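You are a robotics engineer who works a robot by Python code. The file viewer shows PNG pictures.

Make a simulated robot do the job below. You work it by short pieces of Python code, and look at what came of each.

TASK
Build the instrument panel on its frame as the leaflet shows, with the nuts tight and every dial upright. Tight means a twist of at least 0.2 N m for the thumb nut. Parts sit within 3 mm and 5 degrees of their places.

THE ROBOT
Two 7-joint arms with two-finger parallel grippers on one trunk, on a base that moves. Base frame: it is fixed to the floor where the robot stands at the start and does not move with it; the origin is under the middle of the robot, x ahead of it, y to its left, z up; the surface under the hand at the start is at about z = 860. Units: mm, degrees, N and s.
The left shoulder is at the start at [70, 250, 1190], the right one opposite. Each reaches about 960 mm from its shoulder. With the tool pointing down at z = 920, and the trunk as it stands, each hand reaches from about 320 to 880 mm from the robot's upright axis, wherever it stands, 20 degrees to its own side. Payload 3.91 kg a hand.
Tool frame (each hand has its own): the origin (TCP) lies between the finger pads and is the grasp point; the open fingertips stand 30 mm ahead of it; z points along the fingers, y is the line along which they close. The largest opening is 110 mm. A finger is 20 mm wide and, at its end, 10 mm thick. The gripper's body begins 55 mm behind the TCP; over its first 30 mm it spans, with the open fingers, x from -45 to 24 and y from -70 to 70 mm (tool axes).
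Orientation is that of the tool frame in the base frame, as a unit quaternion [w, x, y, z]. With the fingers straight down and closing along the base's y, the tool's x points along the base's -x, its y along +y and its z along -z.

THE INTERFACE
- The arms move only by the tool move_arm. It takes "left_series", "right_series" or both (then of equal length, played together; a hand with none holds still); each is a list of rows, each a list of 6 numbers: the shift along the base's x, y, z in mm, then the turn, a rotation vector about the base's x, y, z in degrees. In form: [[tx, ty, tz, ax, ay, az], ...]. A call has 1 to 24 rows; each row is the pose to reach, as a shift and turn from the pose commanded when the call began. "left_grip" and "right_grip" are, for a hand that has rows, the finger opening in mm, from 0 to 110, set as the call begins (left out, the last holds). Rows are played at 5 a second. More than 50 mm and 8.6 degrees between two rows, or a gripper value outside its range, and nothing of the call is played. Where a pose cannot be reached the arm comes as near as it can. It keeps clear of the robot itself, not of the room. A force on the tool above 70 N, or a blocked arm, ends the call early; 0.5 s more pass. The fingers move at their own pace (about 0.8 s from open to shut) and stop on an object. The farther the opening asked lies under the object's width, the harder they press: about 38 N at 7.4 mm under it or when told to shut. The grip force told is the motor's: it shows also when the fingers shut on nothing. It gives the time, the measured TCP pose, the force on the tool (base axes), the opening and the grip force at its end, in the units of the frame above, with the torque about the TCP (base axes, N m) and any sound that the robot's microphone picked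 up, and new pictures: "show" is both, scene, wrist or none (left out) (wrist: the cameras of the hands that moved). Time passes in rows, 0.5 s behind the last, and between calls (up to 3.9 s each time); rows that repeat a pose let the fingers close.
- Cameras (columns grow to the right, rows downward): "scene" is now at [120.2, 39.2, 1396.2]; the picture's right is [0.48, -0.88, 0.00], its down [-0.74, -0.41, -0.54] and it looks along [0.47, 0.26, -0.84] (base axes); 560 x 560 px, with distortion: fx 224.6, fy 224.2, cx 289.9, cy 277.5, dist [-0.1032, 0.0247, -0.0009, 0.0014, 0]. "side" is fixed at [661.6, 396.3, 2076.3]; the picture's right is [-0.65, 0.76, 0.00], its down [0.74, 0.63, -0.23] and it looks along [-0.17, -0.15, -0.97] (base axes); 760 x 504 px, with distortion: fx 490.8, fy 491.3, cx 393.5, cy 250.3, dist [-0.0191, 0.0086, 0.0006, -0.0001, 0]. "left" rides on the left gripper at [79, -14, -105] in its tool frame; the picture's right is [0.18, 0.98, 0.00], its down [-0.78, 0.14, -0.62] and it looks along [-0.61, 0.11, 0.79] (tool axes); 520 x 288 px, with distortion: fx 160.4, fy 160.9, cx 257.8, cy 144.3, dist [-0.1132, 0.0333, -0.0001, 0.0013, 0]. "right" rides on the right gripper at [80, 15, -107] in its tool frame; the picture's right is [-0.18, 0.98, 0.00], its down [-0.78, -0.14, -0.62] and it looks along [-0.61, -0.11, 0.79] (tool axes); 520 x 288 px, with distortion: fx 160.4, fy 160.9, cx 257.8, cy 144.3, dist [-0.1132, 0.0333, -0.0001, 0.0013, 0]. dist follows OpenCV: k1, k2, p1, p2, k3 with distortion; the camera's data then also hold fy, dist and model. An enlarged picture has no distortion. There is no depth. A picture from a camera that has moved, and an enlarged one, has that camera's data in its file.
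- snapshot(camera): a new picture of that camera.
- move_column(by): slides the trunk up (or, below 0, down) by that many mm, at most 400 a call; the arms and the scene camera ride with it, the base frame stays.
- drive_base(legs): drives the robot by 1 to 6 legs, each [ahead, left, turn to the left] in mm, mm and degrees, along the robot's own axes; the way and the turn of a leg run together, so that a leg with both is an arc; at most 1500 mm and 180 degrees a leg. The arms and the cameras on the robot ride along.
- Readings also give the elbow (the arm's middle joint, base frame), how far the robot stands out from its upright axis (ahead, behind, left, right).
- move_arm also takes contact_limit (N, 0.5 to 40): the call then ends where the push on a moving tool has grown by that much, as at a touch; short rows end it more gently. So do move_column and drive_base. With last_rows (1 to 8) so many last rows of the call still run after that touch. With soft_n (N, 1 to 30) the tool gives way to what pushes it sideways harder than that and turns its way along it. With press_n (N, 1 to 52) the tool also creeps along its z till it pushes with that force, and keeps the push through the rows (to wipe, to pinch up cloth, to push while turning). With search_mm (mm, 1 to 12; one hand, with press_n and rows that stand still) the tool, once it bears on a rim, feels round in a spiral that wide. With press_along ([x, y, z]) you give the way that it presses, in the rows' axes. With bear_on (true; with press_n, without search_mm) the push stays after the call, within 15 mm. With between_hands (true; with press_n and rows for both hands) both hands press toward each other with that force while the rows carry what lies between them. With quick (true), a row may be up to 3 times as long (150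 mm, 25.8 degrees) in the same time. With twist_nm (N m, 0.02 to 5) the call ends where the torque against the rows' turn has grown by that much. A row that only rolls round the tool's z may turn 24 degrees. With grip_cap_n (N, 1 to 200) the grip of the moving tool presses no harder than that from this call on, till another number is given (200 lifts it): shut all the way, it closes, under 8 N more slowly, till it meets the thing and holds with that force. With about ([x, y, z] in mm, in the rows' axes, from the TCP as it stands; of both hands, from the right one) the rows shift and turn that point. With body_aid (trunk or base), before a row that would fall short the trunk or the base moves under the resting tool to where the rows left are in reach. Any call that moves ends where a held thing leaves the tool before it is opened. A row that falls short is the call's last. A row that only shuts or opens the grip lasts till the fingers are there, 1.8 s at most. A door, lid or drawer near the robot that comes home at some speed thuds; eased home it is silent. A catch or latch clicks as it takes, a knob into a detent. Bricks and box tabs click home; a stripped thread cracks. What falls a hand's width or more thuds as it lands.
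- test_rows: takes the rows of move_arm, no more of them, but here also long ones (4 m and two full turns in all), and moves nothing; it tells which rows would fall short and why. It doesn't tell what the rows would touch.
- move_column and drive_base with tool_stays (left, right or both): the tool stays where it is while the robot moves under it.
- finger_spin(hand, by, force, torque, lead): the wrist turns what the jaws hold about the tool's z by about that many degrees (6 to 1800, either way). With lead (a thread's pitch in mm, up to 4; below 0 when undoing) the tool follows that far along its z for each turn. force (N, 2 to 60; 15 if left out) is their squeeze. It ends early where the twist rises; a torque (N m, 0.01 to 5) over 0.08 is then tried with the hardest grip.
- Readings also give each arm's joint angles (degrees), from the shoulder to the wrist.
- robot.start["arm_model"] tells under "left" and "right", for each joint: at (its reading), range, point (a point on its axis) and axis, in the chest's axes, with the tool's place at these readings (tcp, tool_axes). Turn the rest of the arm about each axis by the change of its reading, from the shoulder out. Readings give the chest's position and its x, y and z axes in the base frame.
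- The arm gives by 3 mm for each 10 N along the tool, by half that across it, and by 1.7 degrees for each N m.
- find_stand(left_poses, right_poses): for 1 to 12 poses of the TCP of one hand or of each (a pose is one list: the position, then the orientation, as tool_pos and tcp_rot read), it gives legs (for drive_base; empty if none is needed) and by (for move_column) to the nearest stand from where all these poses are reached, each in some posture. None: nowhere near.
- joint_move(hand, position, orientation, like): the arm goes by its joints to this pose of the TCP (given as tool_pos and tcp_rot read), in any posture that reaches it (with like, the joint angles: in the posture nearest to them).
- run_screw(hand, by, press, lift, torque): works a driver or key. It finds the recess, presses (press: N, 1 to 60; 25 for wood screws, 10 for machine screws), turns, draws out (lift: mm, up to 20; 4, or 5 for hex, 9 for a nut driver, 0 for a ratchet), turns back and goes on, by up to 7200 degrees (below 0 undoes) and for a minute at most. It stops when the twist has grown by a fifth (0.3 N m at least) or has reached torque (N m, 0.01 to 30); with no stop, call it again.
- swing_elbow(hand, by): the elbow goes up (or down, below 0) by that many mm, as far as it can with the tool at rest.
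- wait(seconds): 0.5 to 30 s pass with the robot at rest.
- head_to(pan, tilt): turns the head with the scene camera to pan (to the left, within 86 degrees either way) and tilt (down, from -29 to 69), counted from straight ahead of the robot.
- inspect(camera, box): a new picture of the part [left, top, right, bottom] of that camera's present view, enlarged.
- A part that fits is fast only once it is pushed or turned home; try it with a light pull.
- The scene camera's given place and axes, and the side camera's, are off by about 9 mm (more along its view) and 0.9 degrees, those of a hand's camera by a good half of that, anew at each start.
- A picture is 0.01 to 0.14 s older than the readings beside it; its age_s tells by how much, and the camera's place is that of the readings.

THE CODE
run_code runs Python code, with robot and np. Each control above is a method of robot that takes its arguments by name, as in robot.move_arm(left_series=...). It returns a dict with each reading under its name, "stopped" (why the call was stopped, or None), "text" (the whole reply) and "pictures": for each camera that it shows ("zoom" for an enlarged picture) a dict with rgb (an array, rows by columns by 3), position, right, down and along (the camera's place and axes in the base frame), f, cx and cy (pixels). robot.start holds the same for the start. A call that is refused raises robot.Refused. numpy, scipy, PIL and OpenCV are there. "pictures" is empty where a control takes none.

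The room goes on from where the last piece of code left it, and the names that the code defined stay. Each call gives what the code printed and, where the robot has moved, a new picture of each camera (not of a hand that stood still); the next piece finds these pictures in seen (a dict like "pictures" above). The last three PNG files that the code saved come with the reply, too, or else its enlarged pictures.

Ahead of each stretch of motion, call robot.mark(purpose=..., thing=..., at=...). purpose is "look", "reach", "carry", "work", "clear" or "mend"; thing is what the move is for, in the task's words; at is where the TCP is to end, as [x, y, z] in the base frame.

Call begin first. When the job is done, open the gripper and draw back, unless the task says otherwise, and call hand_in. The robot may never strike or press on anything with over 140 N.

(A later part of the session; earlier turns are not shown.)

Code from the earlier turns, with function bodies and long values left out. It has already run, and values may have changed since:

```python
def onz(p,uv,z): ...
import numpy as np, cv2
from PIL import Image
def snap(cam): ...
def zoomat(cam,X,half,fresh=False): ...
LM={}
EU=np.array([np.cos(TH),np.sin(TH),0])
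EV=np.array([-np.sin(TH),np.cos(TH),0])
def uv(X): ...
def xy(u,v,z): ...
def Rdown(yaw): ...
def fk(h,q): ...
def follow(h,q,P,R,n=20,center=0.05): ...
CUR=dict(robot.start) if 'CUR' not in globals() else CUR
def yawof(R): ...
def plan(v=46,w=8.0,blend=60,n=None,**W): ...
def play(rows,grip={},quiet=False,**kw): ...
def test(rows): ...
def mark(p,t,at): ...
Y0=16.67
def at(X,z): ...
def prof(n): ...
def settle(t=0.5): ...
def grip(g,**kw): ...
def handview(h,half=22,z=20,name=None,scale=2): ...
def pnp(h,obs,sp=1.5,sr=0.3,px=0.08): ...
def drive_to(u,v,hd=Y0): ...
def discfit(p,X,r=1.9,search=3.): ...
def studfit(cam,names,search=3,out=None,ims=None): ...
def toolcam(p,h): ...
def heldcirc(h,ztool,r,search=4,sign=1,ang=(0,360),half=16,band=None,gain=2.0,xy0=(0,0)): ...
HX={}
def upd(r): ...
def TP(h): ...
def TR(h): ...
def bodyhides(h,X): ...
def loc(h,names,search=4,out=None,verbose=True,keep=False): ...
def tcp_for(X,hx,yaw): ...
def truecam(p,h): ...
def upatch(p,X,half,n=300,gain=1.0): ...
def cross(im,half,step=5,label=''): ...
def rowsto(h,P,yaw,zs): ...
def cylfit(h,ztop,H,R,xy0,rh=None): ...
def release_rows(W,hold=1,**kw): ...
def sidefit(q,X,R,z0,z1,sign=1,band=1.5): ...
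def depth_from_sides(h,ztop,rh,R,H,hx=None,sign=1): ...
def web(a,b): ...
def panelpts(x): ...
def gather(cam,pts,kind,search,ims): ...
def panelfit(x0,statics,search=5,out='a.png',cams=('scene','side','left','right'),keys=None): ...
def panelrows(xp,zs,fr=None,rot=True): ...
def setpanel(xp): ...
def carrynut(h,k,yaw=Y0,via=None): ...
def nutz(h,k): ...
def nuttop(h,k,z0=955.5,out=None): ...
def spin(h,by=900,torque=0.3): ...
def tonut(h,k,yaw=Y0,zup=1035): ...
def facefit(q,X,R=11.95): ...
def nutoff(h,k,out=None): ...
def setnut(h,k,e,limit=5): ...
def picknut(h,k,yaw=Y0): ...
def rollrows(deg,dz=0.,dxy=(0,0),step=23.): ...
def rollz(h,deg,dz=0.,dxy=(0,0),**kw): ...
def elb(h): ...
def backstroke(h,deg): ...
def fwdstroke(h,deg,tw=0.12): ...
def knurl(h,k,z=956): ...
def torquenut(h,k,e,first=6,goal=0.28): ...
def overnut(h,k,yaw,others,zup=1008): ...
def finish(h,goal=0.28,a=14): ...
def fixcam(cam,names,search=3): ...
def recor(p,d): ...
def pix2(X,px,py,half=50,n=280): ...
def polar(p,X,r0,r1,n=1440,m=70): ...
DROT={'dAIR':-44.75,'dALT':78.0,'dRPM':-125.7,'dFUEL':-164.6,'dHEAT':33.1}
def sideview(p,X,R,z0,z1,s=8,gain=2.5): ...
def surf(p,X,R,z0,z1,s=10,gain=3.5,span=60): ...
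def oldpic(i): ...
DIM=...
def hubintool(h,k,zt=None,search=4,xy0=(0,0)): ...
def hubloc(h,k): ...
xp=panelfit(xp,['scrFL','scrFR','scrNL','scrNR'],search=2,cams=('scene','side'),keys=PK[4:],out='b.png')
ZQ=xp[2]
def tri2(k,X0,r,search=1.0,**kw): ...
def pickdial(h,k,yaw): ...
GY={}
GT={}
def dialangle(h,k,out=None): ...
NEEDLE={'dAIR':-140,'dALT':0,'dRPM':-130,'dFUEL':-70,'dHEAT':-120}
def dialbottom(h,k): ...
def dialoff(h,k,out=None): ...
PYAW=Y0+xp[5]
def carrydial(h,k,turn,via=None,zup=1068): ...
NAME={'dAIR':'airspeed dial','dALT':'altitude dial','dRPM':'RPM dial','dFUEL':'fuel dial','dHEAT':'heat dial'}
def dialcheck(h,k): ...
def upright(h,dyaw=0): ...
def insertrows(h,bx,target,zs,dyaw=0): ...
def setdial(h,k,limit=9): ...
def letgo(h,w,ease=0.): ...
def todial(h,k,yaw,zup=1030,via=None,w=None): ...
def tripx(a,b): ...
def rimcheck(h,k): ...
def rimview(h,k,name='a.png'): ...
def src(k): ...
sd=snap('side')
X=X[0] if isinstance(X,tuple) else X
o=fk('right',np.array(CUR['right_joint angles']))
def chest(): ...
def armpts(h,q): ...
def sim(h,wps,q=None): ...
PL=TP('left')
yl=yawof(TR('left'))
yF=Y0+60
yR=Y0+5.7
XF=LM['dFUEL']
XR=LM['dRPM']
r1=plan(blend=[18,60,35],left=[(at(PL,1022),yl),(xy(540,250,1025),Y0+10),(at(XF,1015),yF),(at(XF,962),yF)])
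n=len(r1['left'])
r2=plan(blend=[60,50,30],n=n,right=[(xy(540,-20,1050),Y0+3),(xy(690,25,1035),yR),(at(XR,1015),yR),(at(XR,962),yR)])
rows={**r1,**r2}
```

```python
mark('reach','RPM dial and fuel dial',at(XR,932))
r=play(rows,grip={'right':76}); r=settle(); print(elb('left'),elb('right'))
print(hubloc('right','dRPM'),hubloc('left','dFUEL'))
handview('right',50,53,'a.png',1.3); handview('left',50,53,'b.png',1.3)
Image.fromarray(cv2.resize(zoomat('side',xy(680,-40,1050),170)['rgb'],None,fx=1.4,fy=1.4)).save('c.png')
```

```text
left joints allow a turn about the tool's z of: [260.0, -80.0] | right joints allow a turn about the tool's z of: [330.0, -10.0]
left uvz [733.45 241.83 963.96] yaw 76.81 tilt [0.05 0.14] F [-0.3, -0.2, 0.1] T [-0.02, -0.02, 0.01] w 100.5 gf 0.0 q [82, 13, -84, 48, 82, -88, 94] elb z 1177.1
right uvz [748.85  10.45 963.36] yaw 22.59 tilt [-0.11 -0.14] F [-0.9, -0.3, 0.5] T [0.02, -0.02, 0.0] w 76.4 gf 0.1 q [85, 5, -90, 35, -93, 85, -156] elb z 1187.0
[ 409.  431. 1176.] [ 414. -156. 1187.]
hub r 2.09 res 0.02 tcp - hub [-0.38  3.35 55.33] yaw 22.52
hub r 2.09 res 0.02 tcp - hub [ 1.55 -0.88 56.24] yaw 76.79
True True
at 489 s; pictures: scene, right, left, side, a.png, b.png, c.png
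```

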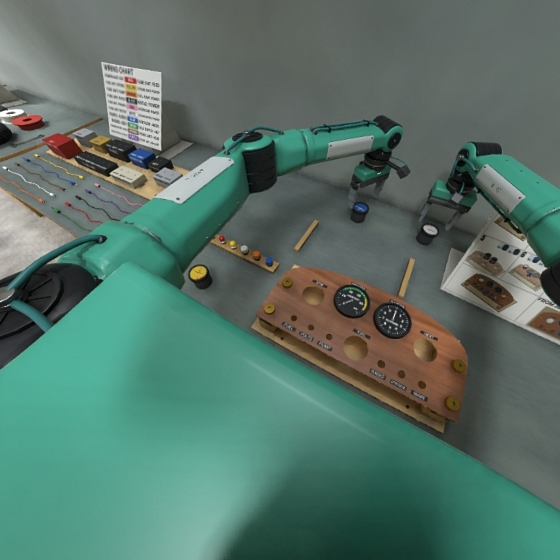

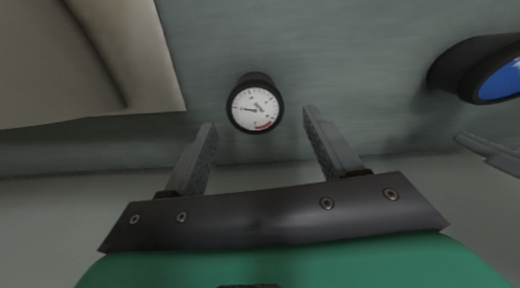

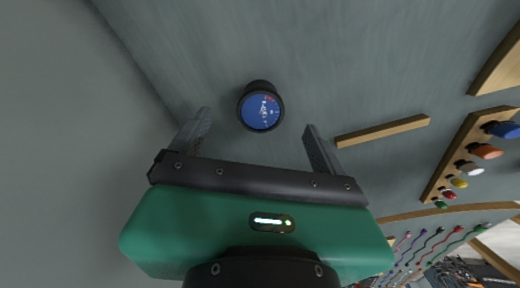

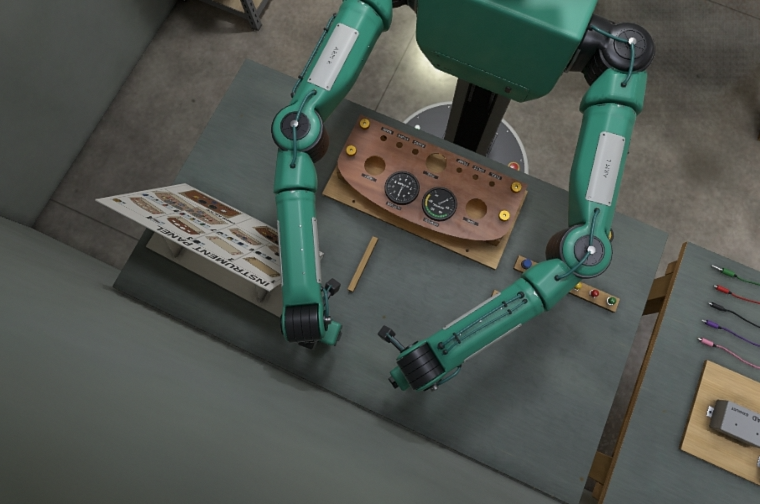

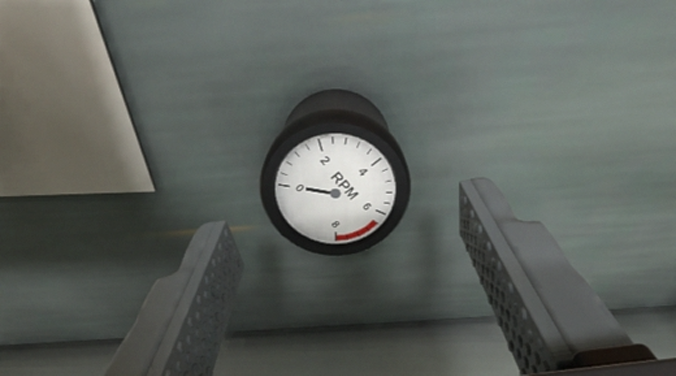

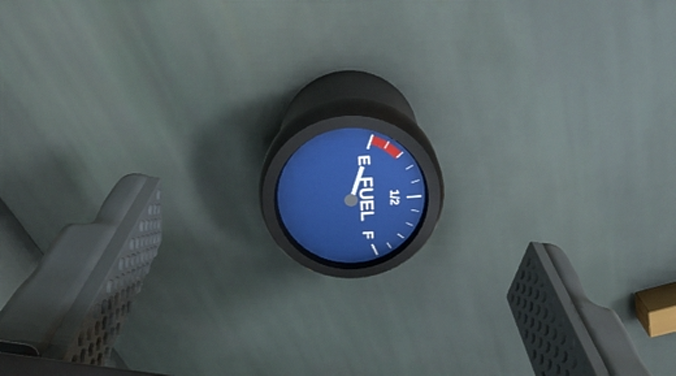

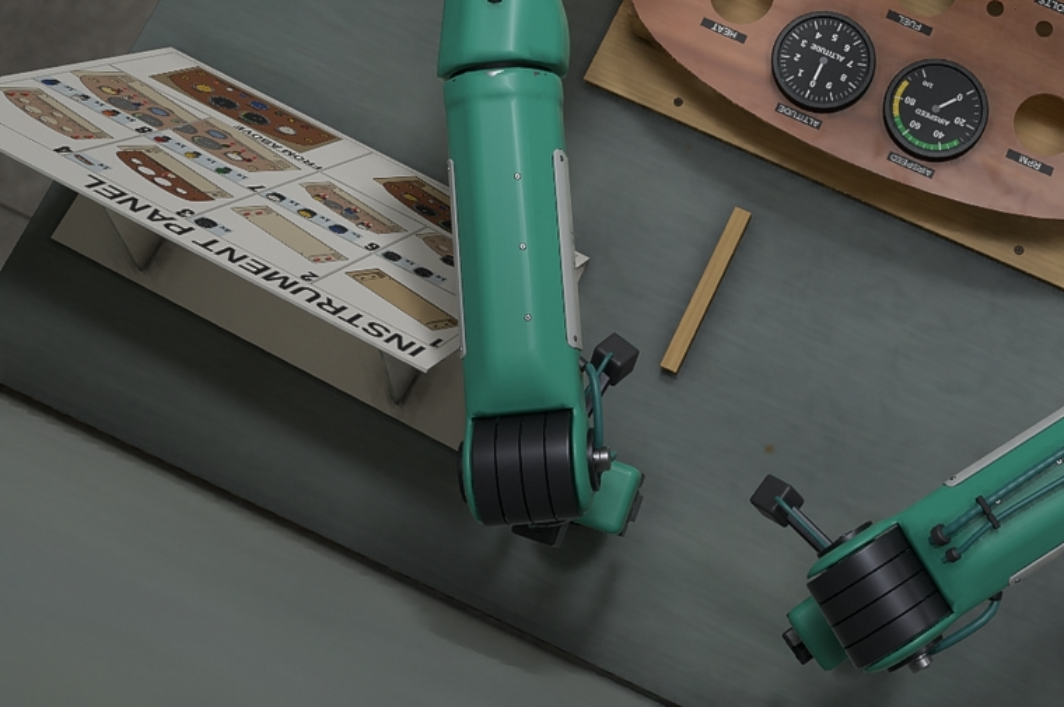

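```python
def pick2(jobs):
    W={h:[(at(LM[k],DIM[k]['tcp']+16),y),(at(LM[k],DIM[k]['tcp']),y)] for h,(k,y) in jobs.items()}
    r=play(plan(v=13,blend=4,**W),grip={h:76 for h in jobs})
    if r['stopped']: return False
    z1={}
    for h,(k,y) in jobs.items(): hubloc(h,k); z1[h]=TP(h)[2]-LM[k][2]
    r=grip({h:2*DIM[k]['rb']-11 for h,(k,y) in jobs.items()})
    for h,(k,y) in jobs.items():
        X=LM[k]; zs=[z1[h],TP(h)[2]-X[2],CUR[h+'_tool_pos'][2]-X[2],DIM[k]['tcp']-X[2]]; zt=float(np.mean(zs)); print(h,np.round(zs,2))
        Xh,r2,res,im=hubintool(h,k,zt); HX[h]=Xh; print('hub in tool',Xh.round(2),round(r2,3),round(res,3))
        GY[h]=yawof(TR(h)); GT[h]=TR(h).T@[0,0,-1.]
        print('would be turned by',(GY[h]+DROT[k]-dialangle(h,k)+NEEDLE[k]-PYAW+180)%360-180)
    return True
print(pick2({'right':('dRPM',yR),'left':('dFUEL',yF)}))
handview('right',36,23,'a.png',1.3); handview('left',36,23,'b.png',1.3)
```

```text
left joints allow a turn about the tool's z of: [260.0, -80.0] | right joints allow a turn about the tool's z of: [330.0, -10.0]
right uvz [751.03   4.71 931.7 ] yaw 22.55 tilt [0.32 0.44] F [-0.2, 0.5, 0.5] T [0.0, -0.01, 0.0] w 76.4 gf 0.0 q [82, 4, -90, 32, -93, 83, -158] elb z 1172.1
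left uvz [730.22 243.67 931.21] yaw 76.80 tilt [0.01 0.21] F [0.2, 0.0, 1.1] T [0.01, -0.01, 0.0] w 76.4 gf 0.0 q [81, 13, -87, 47, 82, -85, 94] elb z 1161.2
hub r 2.10 res 0.02 tcp - hub [ 0.89 -1.06 23.11] yaw 22.56
hub r 2.09 res 0.02 tcp - hub [-0.51  0.1  21.93] yaw 76.76
left joints allow a turn about the tool's z of: [260.0, -80.0] | right joints allow a turn about the tool's z of: [330.0, -10.0]
right uvz [750.78   4.32 931.31] yaw 22.46 tilt [0.14 0.46] F [1.3, -0.3, -0.1] T [-0.01, -0.04, -0.01] w 56.4 gf 35.5 q [82, 4, -90, 32, -93, 83, -158] elb z 1171.7
left uvz [730.21 245.4  931.79] yaw 76.78 tilt [-0.07  0.28] F [0.2, -0.7, 0.8] T [0.01, 0.0, -0.03] w 56.7 gf 35.4 q [81, 13, -87, 46, 82, -85, 94] elb z 1161.2
right [23.11 22.61 21.9  23.5 ]
hub in tool [ 0.08 -0.09 22.78] 2.104 0.016
would be turned by 1.4814123571928235
left [21.93 23.09 22.   23.5 ]
hub in tool [ 0.56  0.07 22.63] 2.083 0.019
would be turned by -0.3447149902469846
True
at 491 s; pictures: scene, right, left, side, a.png, b.png
```

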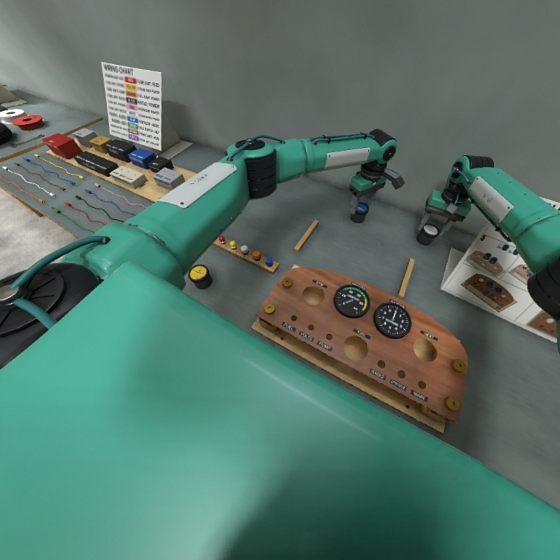

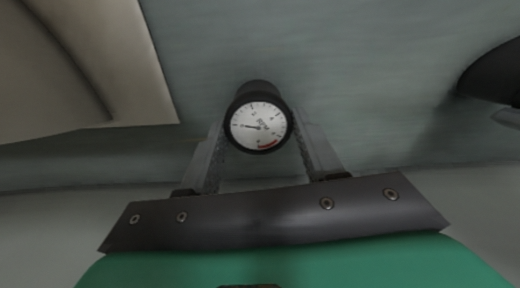

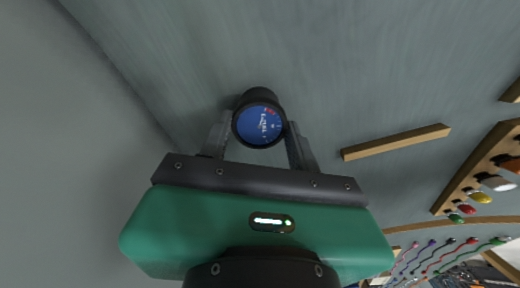

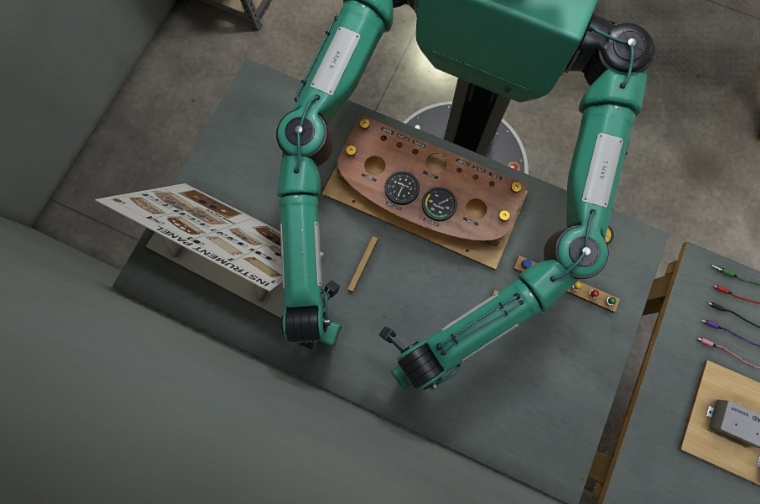

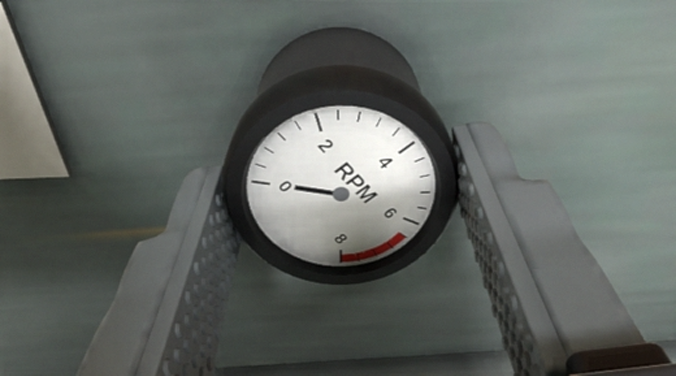

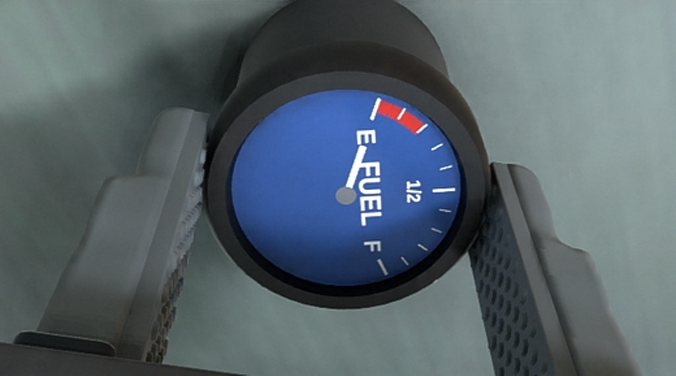

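```python
def dialway(h,k,turn,pre):
    yaw=GY[h]+turn+xp[5]; Rt=Rdown(yaw); T=at(LM['q'+k[1:]],ZQ+5)-Rt@dialbottom(h,k); zc=T[2]+38
    return pre(zc,yaw)+[(at(T,zc),yaw),(T,yaw)]
h='right'; k='dRPM'; P=TP(h); y=yawof(TR(h))
wp=dialway(h,k,DROT[k],lambda zc,yaw:[(at(P,975),y),(xy(715,35,1030),y),(xy(620,55,zc),y-15)])
rows=plan(v=42,blend=[25,40,60,24],**{h:wp}); test(rows)
for b in rows[h]: print(uv(P+b[:3]).round(0),round(b[5]),end='; ')
mark('carry',NAME[k],at(LM['qRPM'],ZQ+33))
r=play(rows); r=settle(); print(elb(h))
e,up=dialoff(h,k); rimview(h,k)
```

```text
every row is in reach
[751.   4. 944.] 0; [748.   7. 973.] 0; [ 731.   21. 1006.] 0; [ 703.   36. 1030.] -2; [ 666.   45. 1043.] -8; [ 630.   56. 1051.] -15; [ 603.   67. 1054.] -23; [ 580.   79. 1056.] -30; [ 560.   91. 1056.] -38; [ 540.  103. 1056.] -46; [ 520.  115. 1056.] -53; [ 500.  127. 1056.] -61; [ 480.  139. 1056.] -69; [ 460.  151. 1056.] -76; [ 440.  163. 1056.] -84; [ 420.  175. 1056.] -92; [ 400.  187. 1056.] -99; [ 380.  199. 1056.] -107; [ 360.  211. 1056.] -115; [ 340.  223. 1053.] -122; [ 331.  228. 1034.] -126; [ 331.  228. 1021.] -126; [ 331.  228. 1018.] -126; right joints allow a turn about the tool's z of: [120.0, -210.0]
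right uvz [ 332.03  226.91 1018.11] yaw -103.57 tilt [-0.17  0.48] F [-0.4, -0.6, -0.5] T [-0.02, 0.0, 0.01] w 56.4 gf 35.3 q [90, 2, -92, 109, -91, 88, 47] elb z 1219.1
[ 416. -131. 1219.]
right true uvz [ 333.7   228.83 1018.01] yaw -103.60 tilt [-0.1   0.44] corr [ 1.01  2.27 -0.08  0.07 -0.03 -0.03] maxres 0.05 ['scrFL', 'tFL', 'qL1', 'qL2', 'qL3']
hub now [ 0.15 -0.03 22.78] bottom - hole [2.43 0.72 5.22] hub - hole [ 3.22  0.84 55.41] dial turned by 0.87
at 498 s; pictures: scene, right, side, a.png
```

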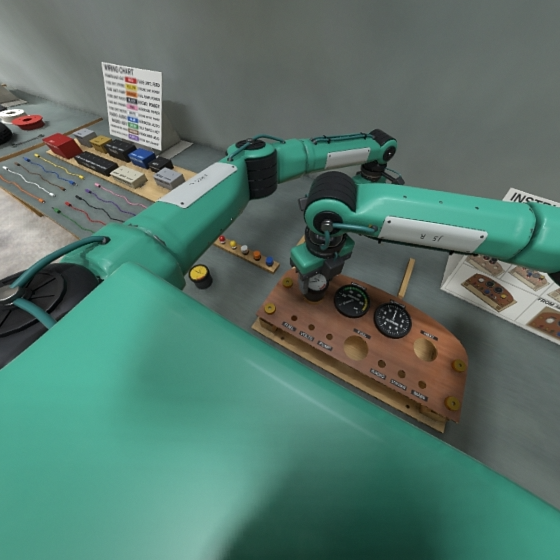

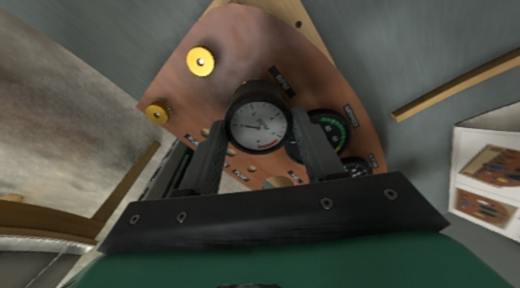

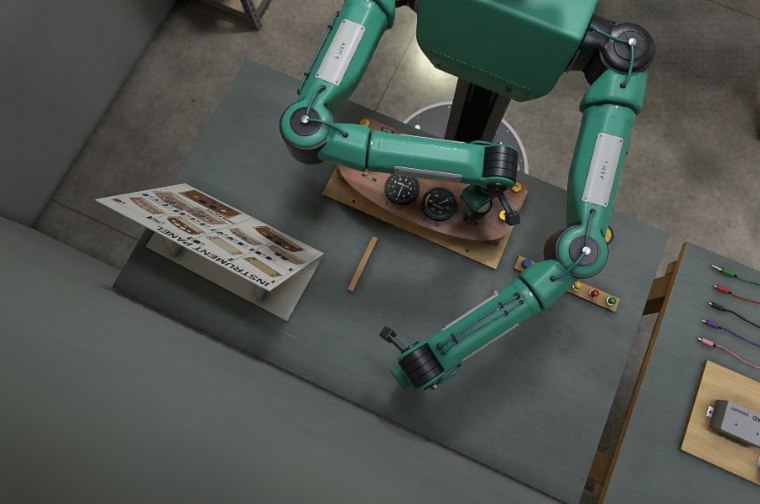

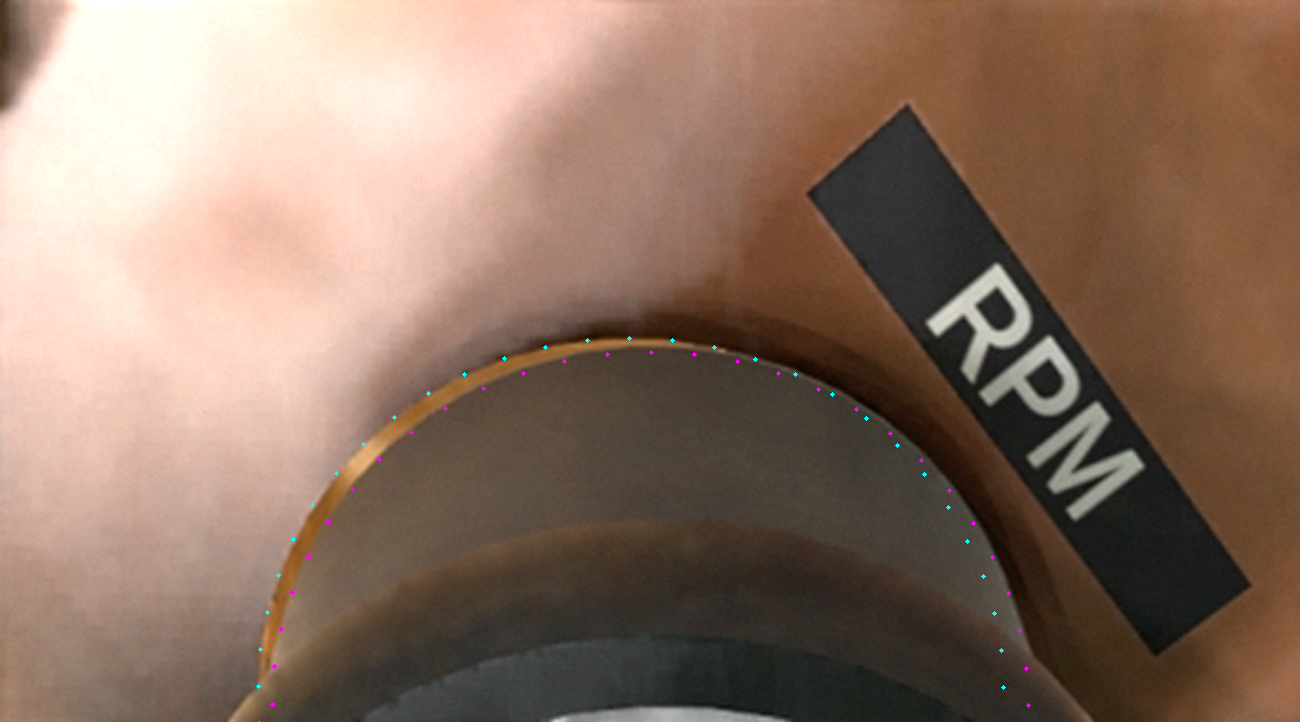

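```python
mark('carry',NAME[k],at(LM['qRPM'],972))
e,up=setdial(h,k,limit=10)
```

```text
STOPPED: stopped in row 17 (right hand): the force on the tool changed by as much as was asked; the commanded pose now lies on the row's line, as far along as the tool got
right joints allow a turn about the tool's z of: [130.0, -220.0] | stopped in row 17 (right hand): the force on the tool changed by as much as was asked; the commanded pose now lies on the row's line, as far along as the tool got
right uvz [325.69 226.24 972.78] yaw -103.43 tilt [ 0.1 -0.5] F [-0.7, -0.9, 1.8] T [0.0, 0.05, 0.03] w 56.4 gf 35.6 q [86, 1, -96, 109, -96, 85, 48] elb z 1196.1
right true uvz [329.22 228.17 972.25] yaw -103.46 tilt [ 0.08 -0.59] corr [ 2.69  2.88 -0.51 -0.02 -0.09 -0.03] maxres 0.02 ['scrFL', 'tNL', 'tFL']
hub now [ 0.14 -0.03 22.78] bottom - hole [ -0.71  -0.1  -40.55] hub - hole [-0.84  0.13  9.65] dial turned by 1.01
at 502 s; pictures: scene, right, side, 1907_zoom.png, 1908_zoom.png, 1909_zoom.png
```

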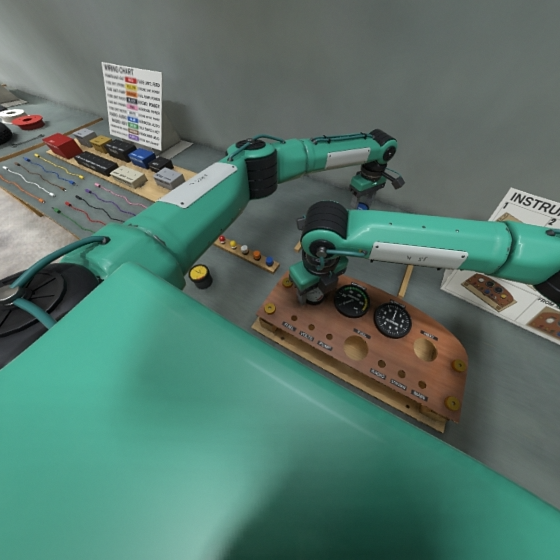

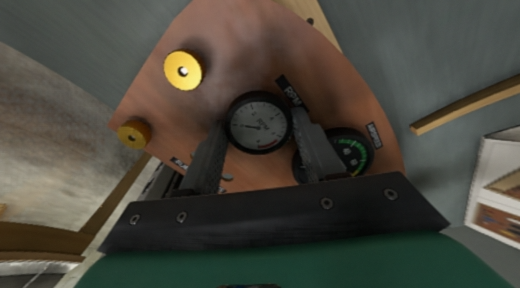

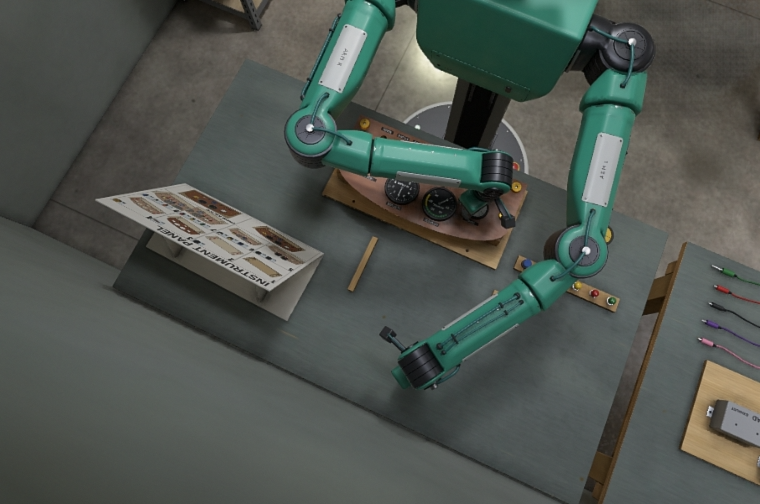

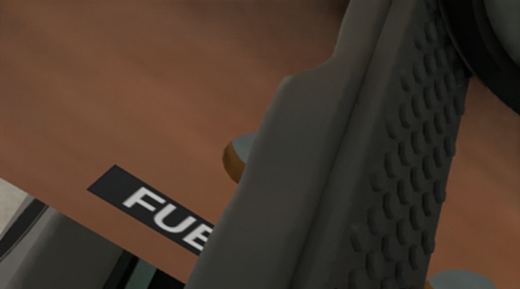

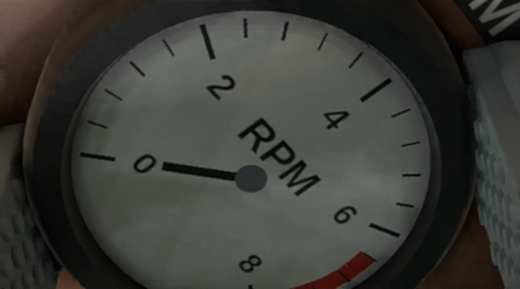

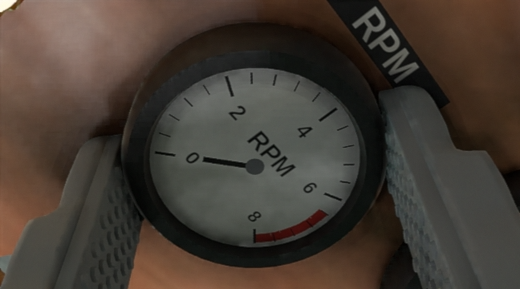

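```python
def presshome(h,e,dz=3.5,limit=14,gain=1.3):
    d=-xy(e[0],e[1],0)*gain
    return play({h:[[round(d[0]*f,2),round(d[1]*f,2),round(-dz*g,2),0,0,0] for f,g in((0.7,0.1),(1,0.35),(1,0.7),(1,1))]},contact_limit=limit)
mark('work',NAME[k],at(LM['qRPM'],972))
r=presshome(h,[-0.8,0.0]); e,up=dialoff(h,k)
```

```text
right joints allow a turn about the tool's z of: [130.0, -220.0]
right uvz [327.07 225.81 971.86] yaw -103.38 tilt [ 0.11 -0.17] F [1.5, -0.3, 8.2] T [0.0, 0.22, 0.05] w 56.8 gf 35.3 q [86, 1, -96, 109, -96, 85, 48] elb z 1195.8
right true uvz [329.43 228.21 972.  ] yaw -103.36 tilt [ 0.06 -0.26] corr [ 1.38  3.09  0.13 -0.05 -0.09  0.02] maxres 0.02 ['scrFL', 'tNL', 'tFL']
hub now [ 0.15 -0.03 22.78] bottom - hole [ -0.92   0.04 -40.79] hub - hole [-0.76  0.2   9.41] dial turned by 1.11
at 503 s; pictures: scene, side, 1918_zoom.png, 1919_zoom.png, 1920_zoom.png
```

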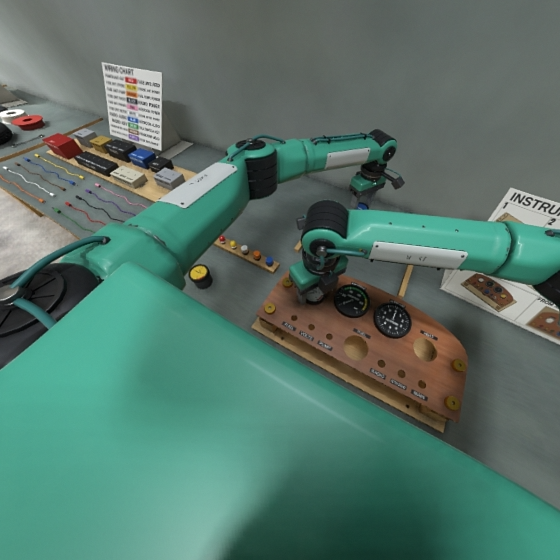

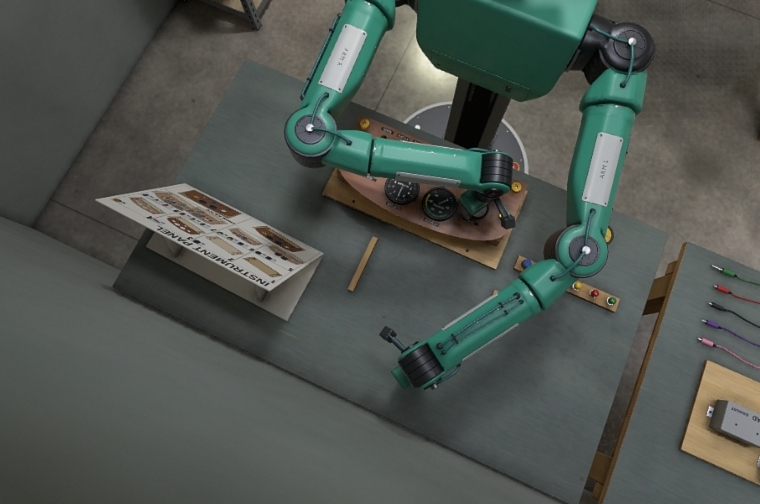

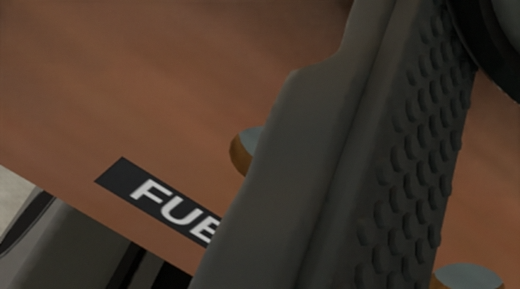

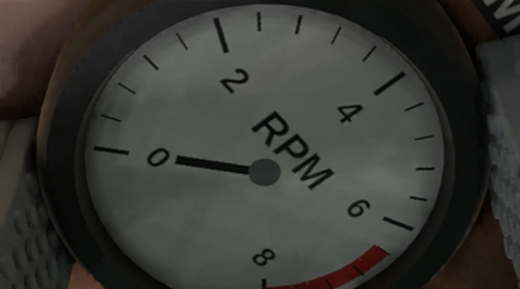

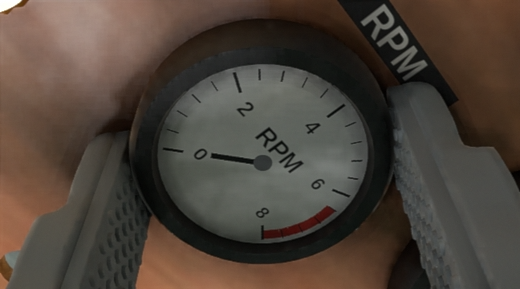

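```python
d=EU*1.0-EV*0.1
r=play({h:[[round(d[0]*f,2),round(d[1]*f,2),z,0,0,0] for f,z in((0.5,1.5),(1.2,1.8),(1.7,1.5),(1.7,0.5))]},contact_limit=14); e,up=dialoff(h,k)
```

```text
right joints allow a turn about the tool's z of: [130.0, -220.0]
right uvz [327.9  227.01 972.21] yaw -103.41 tilt [ 0.04 -0.06] F [-0.7, -2.9, 8.1] T [-0.11, 0.33, 0.1] w 56.5 gf 35.5 q [86, 1, -96, 109, -96, 85, 48] elb z 1194.9
right true uvz [329.83 228.34 971.65] yaw -103.47 tilt [ 0.15 -0.21] corr [ 1.26  1.58 -0.33  0.11 -0.15 -0.06] maxres 0.00 ['scrFL', 'tFL']
hub now [ 0.15 -0.03 22.78] bottom - hole [ -0.55   0.3  -41.14] hub - hole [-0.37  0.37  9.06] dial turned by 1.25
at 504 s; pictures: scene, side, 1929_zoom.png, 1930_zoom.png, 1931_zoom.png
```

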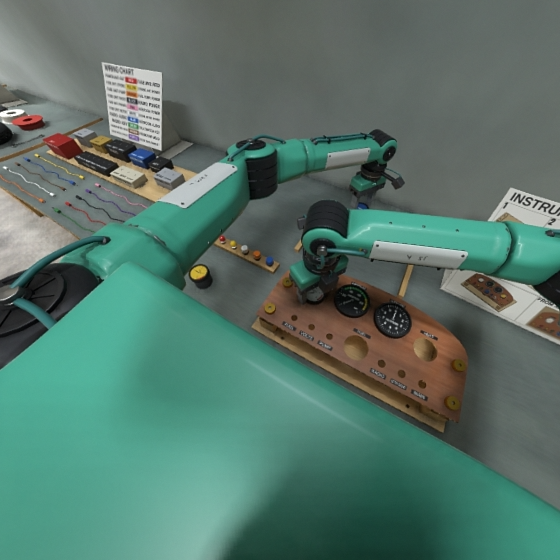

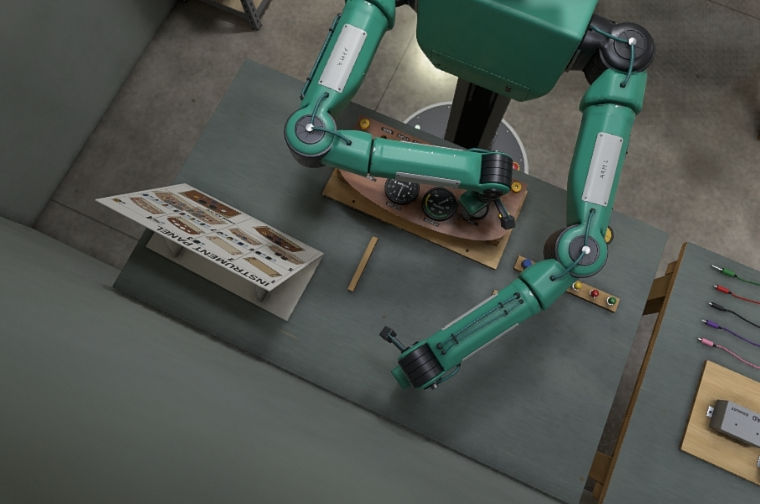

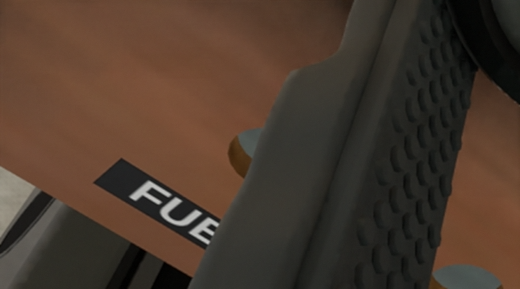

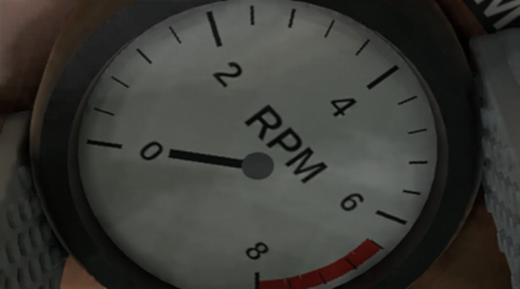

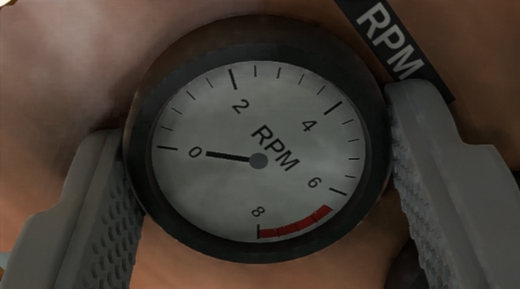

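```python
d=EU*0.1-EV*1.0
r=play({h:[[round(d[0]*f,2),round(d[1]*f,2),z,0,0,0] for f,z in((0.5,1.5),(1,2.4),(1,2.4))]}); e,up=dialoff(h,k)
```

```text
right joints allow a turn about the tool's z of: [130.0, -220.0]
right uvz [328.13 226.94 972.33] yaw -103.48 tilt [ 0.12 -0.18] F [-2.8, -1.5, 2.3] T [-0.06, 0.21, 0.05] w 56.5 gf 35.5 q [86, 1, -96, 109, -96, 85, 48] elb z 1195.0
right true uvz [330.11 228.26 971.74] yaw -103.55 tilt [ 0.23 -0.34] corr [ 1.31  1.6  -0.37  0.11 -0.15 -0.07] maxres 0.00 ['scrFL', 'tFL']
hub now [ 0.15 -0.03 22.78] bottom - hole [ -0.09   0.28 -41.06] hub - hole [-0.03  0.31  9.14] dial turned by 1.17
at 505 s; pictures: scene, side, 1940_zoom.png, 1941_zoom.png, 1942_zoom.png
```

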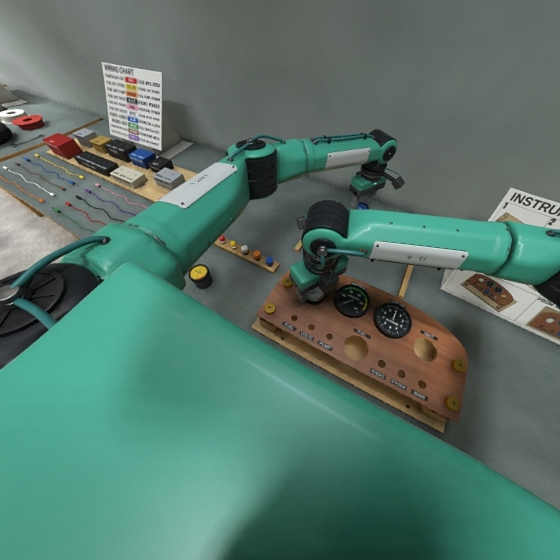

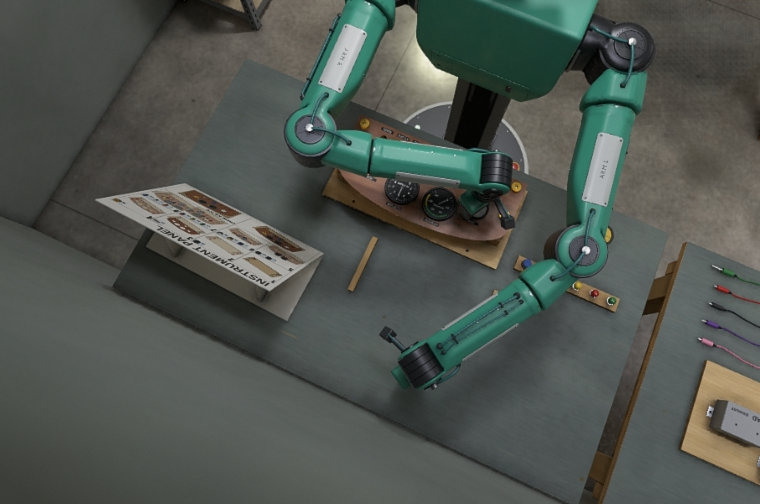

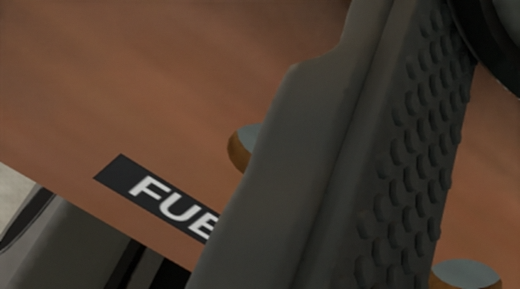

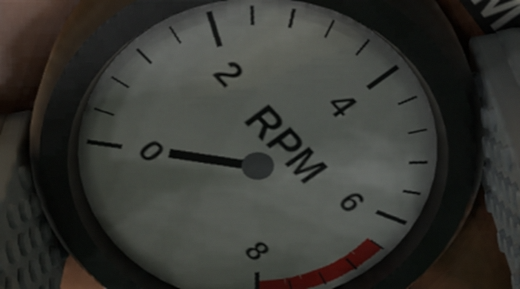

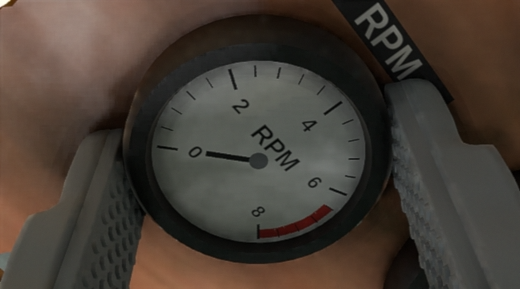

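```python
z0=TP(h)[2]; d=-EU*0.5
r=play({h:[[round(d[0]*f,2),round(d[1]*f,2),z,0,0,0] for f,z in((0.5,1.5),(1,3.0),(1,3.0))]}); print(r['text'][:1500]); e,up=dialoff(h,k,out='a.png')
```

```text
right joints allow a turn about the tool's z of: [130.0, -220.0]
right uvz [330.05 225.8  974.56] yaw -103.44 tilt [ 0.01 -0.4 ] F [-1.9, -1.7, -2.3] T [-0.1, 0.09, 0.0] w 56.5 gf 35.3 q [86, 1, -96, 109, -96, 86, 48] elb z 1198.6
clock: 505.4
left_tool_pos: [629.5, 443.7, 930.7]
left_tcp_rot: [-0.003, -0.621, 0.784, 0.0]
left_force: [0.2, -0.2, -0.2]
left_ft_torque: [0.02, 0.05, 0.0]
left_width: 56.7
left_gripper_force: 34.9
left_joint angles: [80.7, 13.0, -86.7, 46.0, 82.7, -84.7, 93.4]
left_elbow: [266.4, 525.7, 1159.1]
right_tool_pos: [249.5, 311.7, 973.9]
right_tcp_rot: [0.001, 0.785, 0.619, 0.002]
right_force: [-1.9, -1.7, -2.3]
right_ft_torque: [-0.1, 0.09, 0.0]
right_width: 56.5
right_gripper_force: 35.3
right_joint angles: [86.4, 1.3, -96.1, 108.8, -96.0, 85.6, 47.9]
right_elbow: [435.5, -4.9, 1198.6]
right joints allow a turn about the tool's z of: [130.0, -220.0]
trunk travel left (down, up): [-660.0, 280.0]
robot x, y, heading: [-81.3, 92.0, 16.5]
stands out: [844.0, 290.0, 395.0, 312.0]
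chest position: [-78.4, 92.3, 1224.3]
chest axes: [[0.9588, 0.284, -0.0044], [-0.2841, 0.9588, -0.0006], [0.0041, 0.0018, 1.0]]
head pan, tilt: [28.7, 57.4]
right true uvz [330.68 227.94 973.16] yaw -103.60 tilt [ 0.11 -0.37] corr [ 0.26  1.95 -1.29  0.1   0.03 -0.15] maxres 0.01 ['scrFL', 'tFL']
hub now [ 0.07 -0.1  22.78] bottom - hole [  0.48  -0.21 -39.64] hub - hole [ 0.54 -0.07 10.56] dial turned by 0.87
at 505 s; pictures: scene, side, a.png
```

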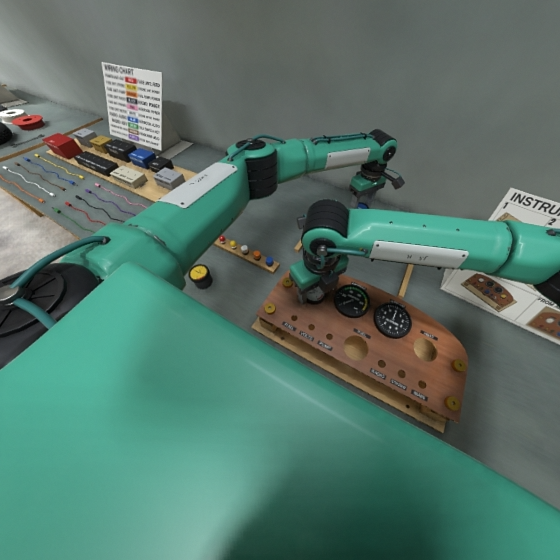

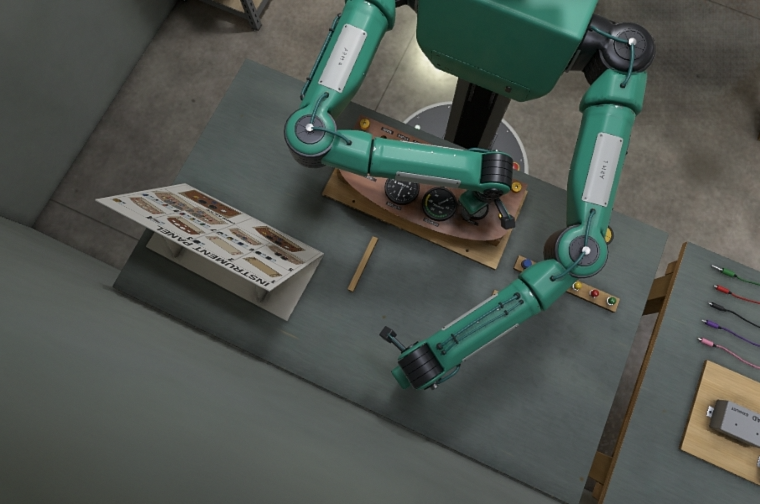

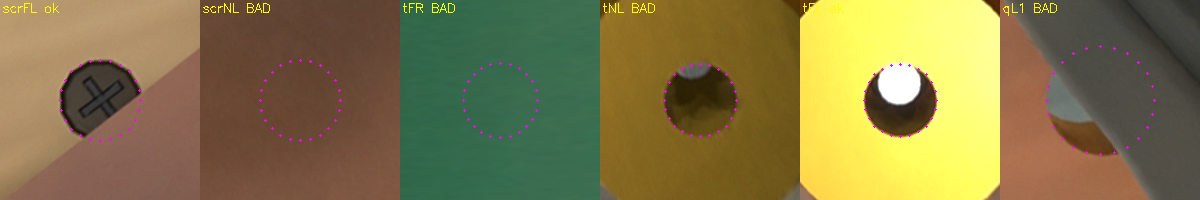

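```python
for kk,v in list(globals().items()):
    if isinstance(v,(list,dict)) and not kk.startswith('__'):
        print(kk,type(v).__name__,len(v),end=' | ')
print()
print({kk:v for kk,v in CUR.items() if 'stopped in' in kk or kk=='heard'})
import linecache
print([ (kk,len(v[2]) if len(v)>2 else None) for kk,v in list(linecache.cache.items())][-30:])
```

```text
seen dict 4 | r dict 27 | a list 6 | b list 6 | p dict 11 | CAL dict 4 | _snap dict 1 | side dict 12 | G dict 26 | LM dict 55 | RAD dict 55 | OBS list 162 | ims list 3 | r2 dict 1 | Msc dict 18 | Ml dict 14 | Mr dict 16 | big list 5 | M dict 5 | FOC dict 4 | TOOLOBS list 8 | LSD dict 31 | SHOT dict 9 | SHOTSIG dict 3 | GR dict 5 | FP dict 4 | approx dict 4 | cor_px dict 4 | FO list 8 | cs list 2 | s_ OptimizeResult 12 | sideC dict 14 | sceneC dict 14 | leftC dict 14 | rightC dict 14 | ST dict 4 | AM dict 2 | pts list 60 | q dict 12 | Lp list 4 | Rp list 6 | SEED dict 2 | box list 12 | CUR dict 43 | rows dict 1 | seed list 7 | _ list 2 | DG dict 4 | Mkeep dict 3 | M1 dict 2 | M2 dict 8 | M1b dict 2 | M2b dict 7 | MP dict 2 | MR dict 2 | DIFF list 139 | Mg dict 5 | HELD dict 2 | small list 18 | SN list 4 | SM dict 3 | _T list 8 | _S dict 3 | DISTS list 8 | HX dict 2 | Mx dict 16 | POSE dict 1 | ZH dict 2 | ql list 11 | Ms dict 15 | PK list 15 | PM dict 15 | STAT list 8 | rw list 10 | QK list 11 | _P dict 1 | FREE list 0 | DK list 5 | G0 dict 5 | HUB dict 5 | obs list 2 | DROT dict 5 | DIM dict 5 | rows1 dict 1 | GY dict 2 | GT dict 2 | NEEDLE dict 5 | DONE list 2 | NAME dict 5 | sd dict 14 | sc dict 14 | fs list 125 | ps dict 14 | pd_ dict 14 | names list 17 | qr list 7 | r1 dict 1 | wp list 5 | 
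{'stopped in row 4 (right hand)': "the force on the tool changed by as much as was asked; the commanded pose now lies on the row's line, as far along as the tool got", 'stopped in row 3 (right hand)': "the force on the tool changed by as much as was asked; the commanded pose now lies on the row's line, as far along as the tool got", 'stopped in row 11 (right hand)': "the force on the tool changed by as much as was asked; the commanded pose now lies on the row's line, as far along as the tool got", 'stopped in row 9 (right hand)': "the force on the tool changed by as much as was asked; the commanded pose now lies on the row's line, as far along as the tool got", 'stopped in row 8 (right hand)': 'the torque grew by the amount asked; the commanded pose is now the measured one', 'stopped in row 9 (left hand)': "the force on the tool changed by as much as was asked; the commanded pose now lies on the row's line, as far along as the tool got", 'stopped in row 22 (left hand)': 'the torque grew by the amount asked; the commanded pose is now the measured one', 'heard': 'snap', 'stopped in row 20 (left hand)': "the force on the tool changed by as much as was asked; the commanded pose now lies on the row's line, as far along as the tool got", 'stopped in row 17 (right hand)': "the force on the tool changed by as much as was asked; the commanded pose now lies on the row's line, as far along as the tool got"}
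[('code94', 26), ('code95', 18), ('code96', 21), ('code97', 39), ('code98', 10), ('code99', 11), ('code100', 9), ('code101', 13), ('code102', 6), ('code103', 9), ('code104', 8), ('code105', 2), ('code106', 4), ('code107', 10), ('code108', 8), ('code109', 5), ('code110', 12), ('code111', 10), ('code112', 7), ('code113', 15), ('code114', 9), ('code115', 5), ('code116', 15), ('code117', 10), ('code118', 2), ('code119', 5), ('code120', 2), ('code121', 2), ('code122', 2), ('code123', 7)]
at 505 s; pictures: none, as the robot has not moved
```

```python
r=play({h:[[0,0,-z,0,0,0] for z in (2,4,6,7.5,9,10,10)]},contact_limit=24); e,up=dialoff(h,k)
```

```text
right joints allow a turn about the tool's z of: [130.0, -220.0]
right uvz [329.22 226.17 972.89] yaw -103.47 tilt [ 0.17 -0.15] F [0.7, -1.7, 18.2] T [-0.09, 0.35, 0.04] w 56.7 gf 35.3 q [86, 2, -96, 109, -96, 85, 48] elb z 1194.4
right true uvz [330.84 227.75 971.89] yaw -103.45 tilt [ 0.17 -0.15] corr [ 1.08  1.99 -1.01 -0.    0.    0.02] maxres 0.01 ['scrFL', 'tNL', 'tFL']
hub now [ 0.15 -0.03 22.78] bottom - hole [  0.39  -0.26 -40.91] hub - hole [ 0.62 -0.21  9.29] dial turned by 1.02
at 507 s; pictures: scene, side, 1962_zoom.png, 1963_zoom.png, 1964_zoom.png
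```

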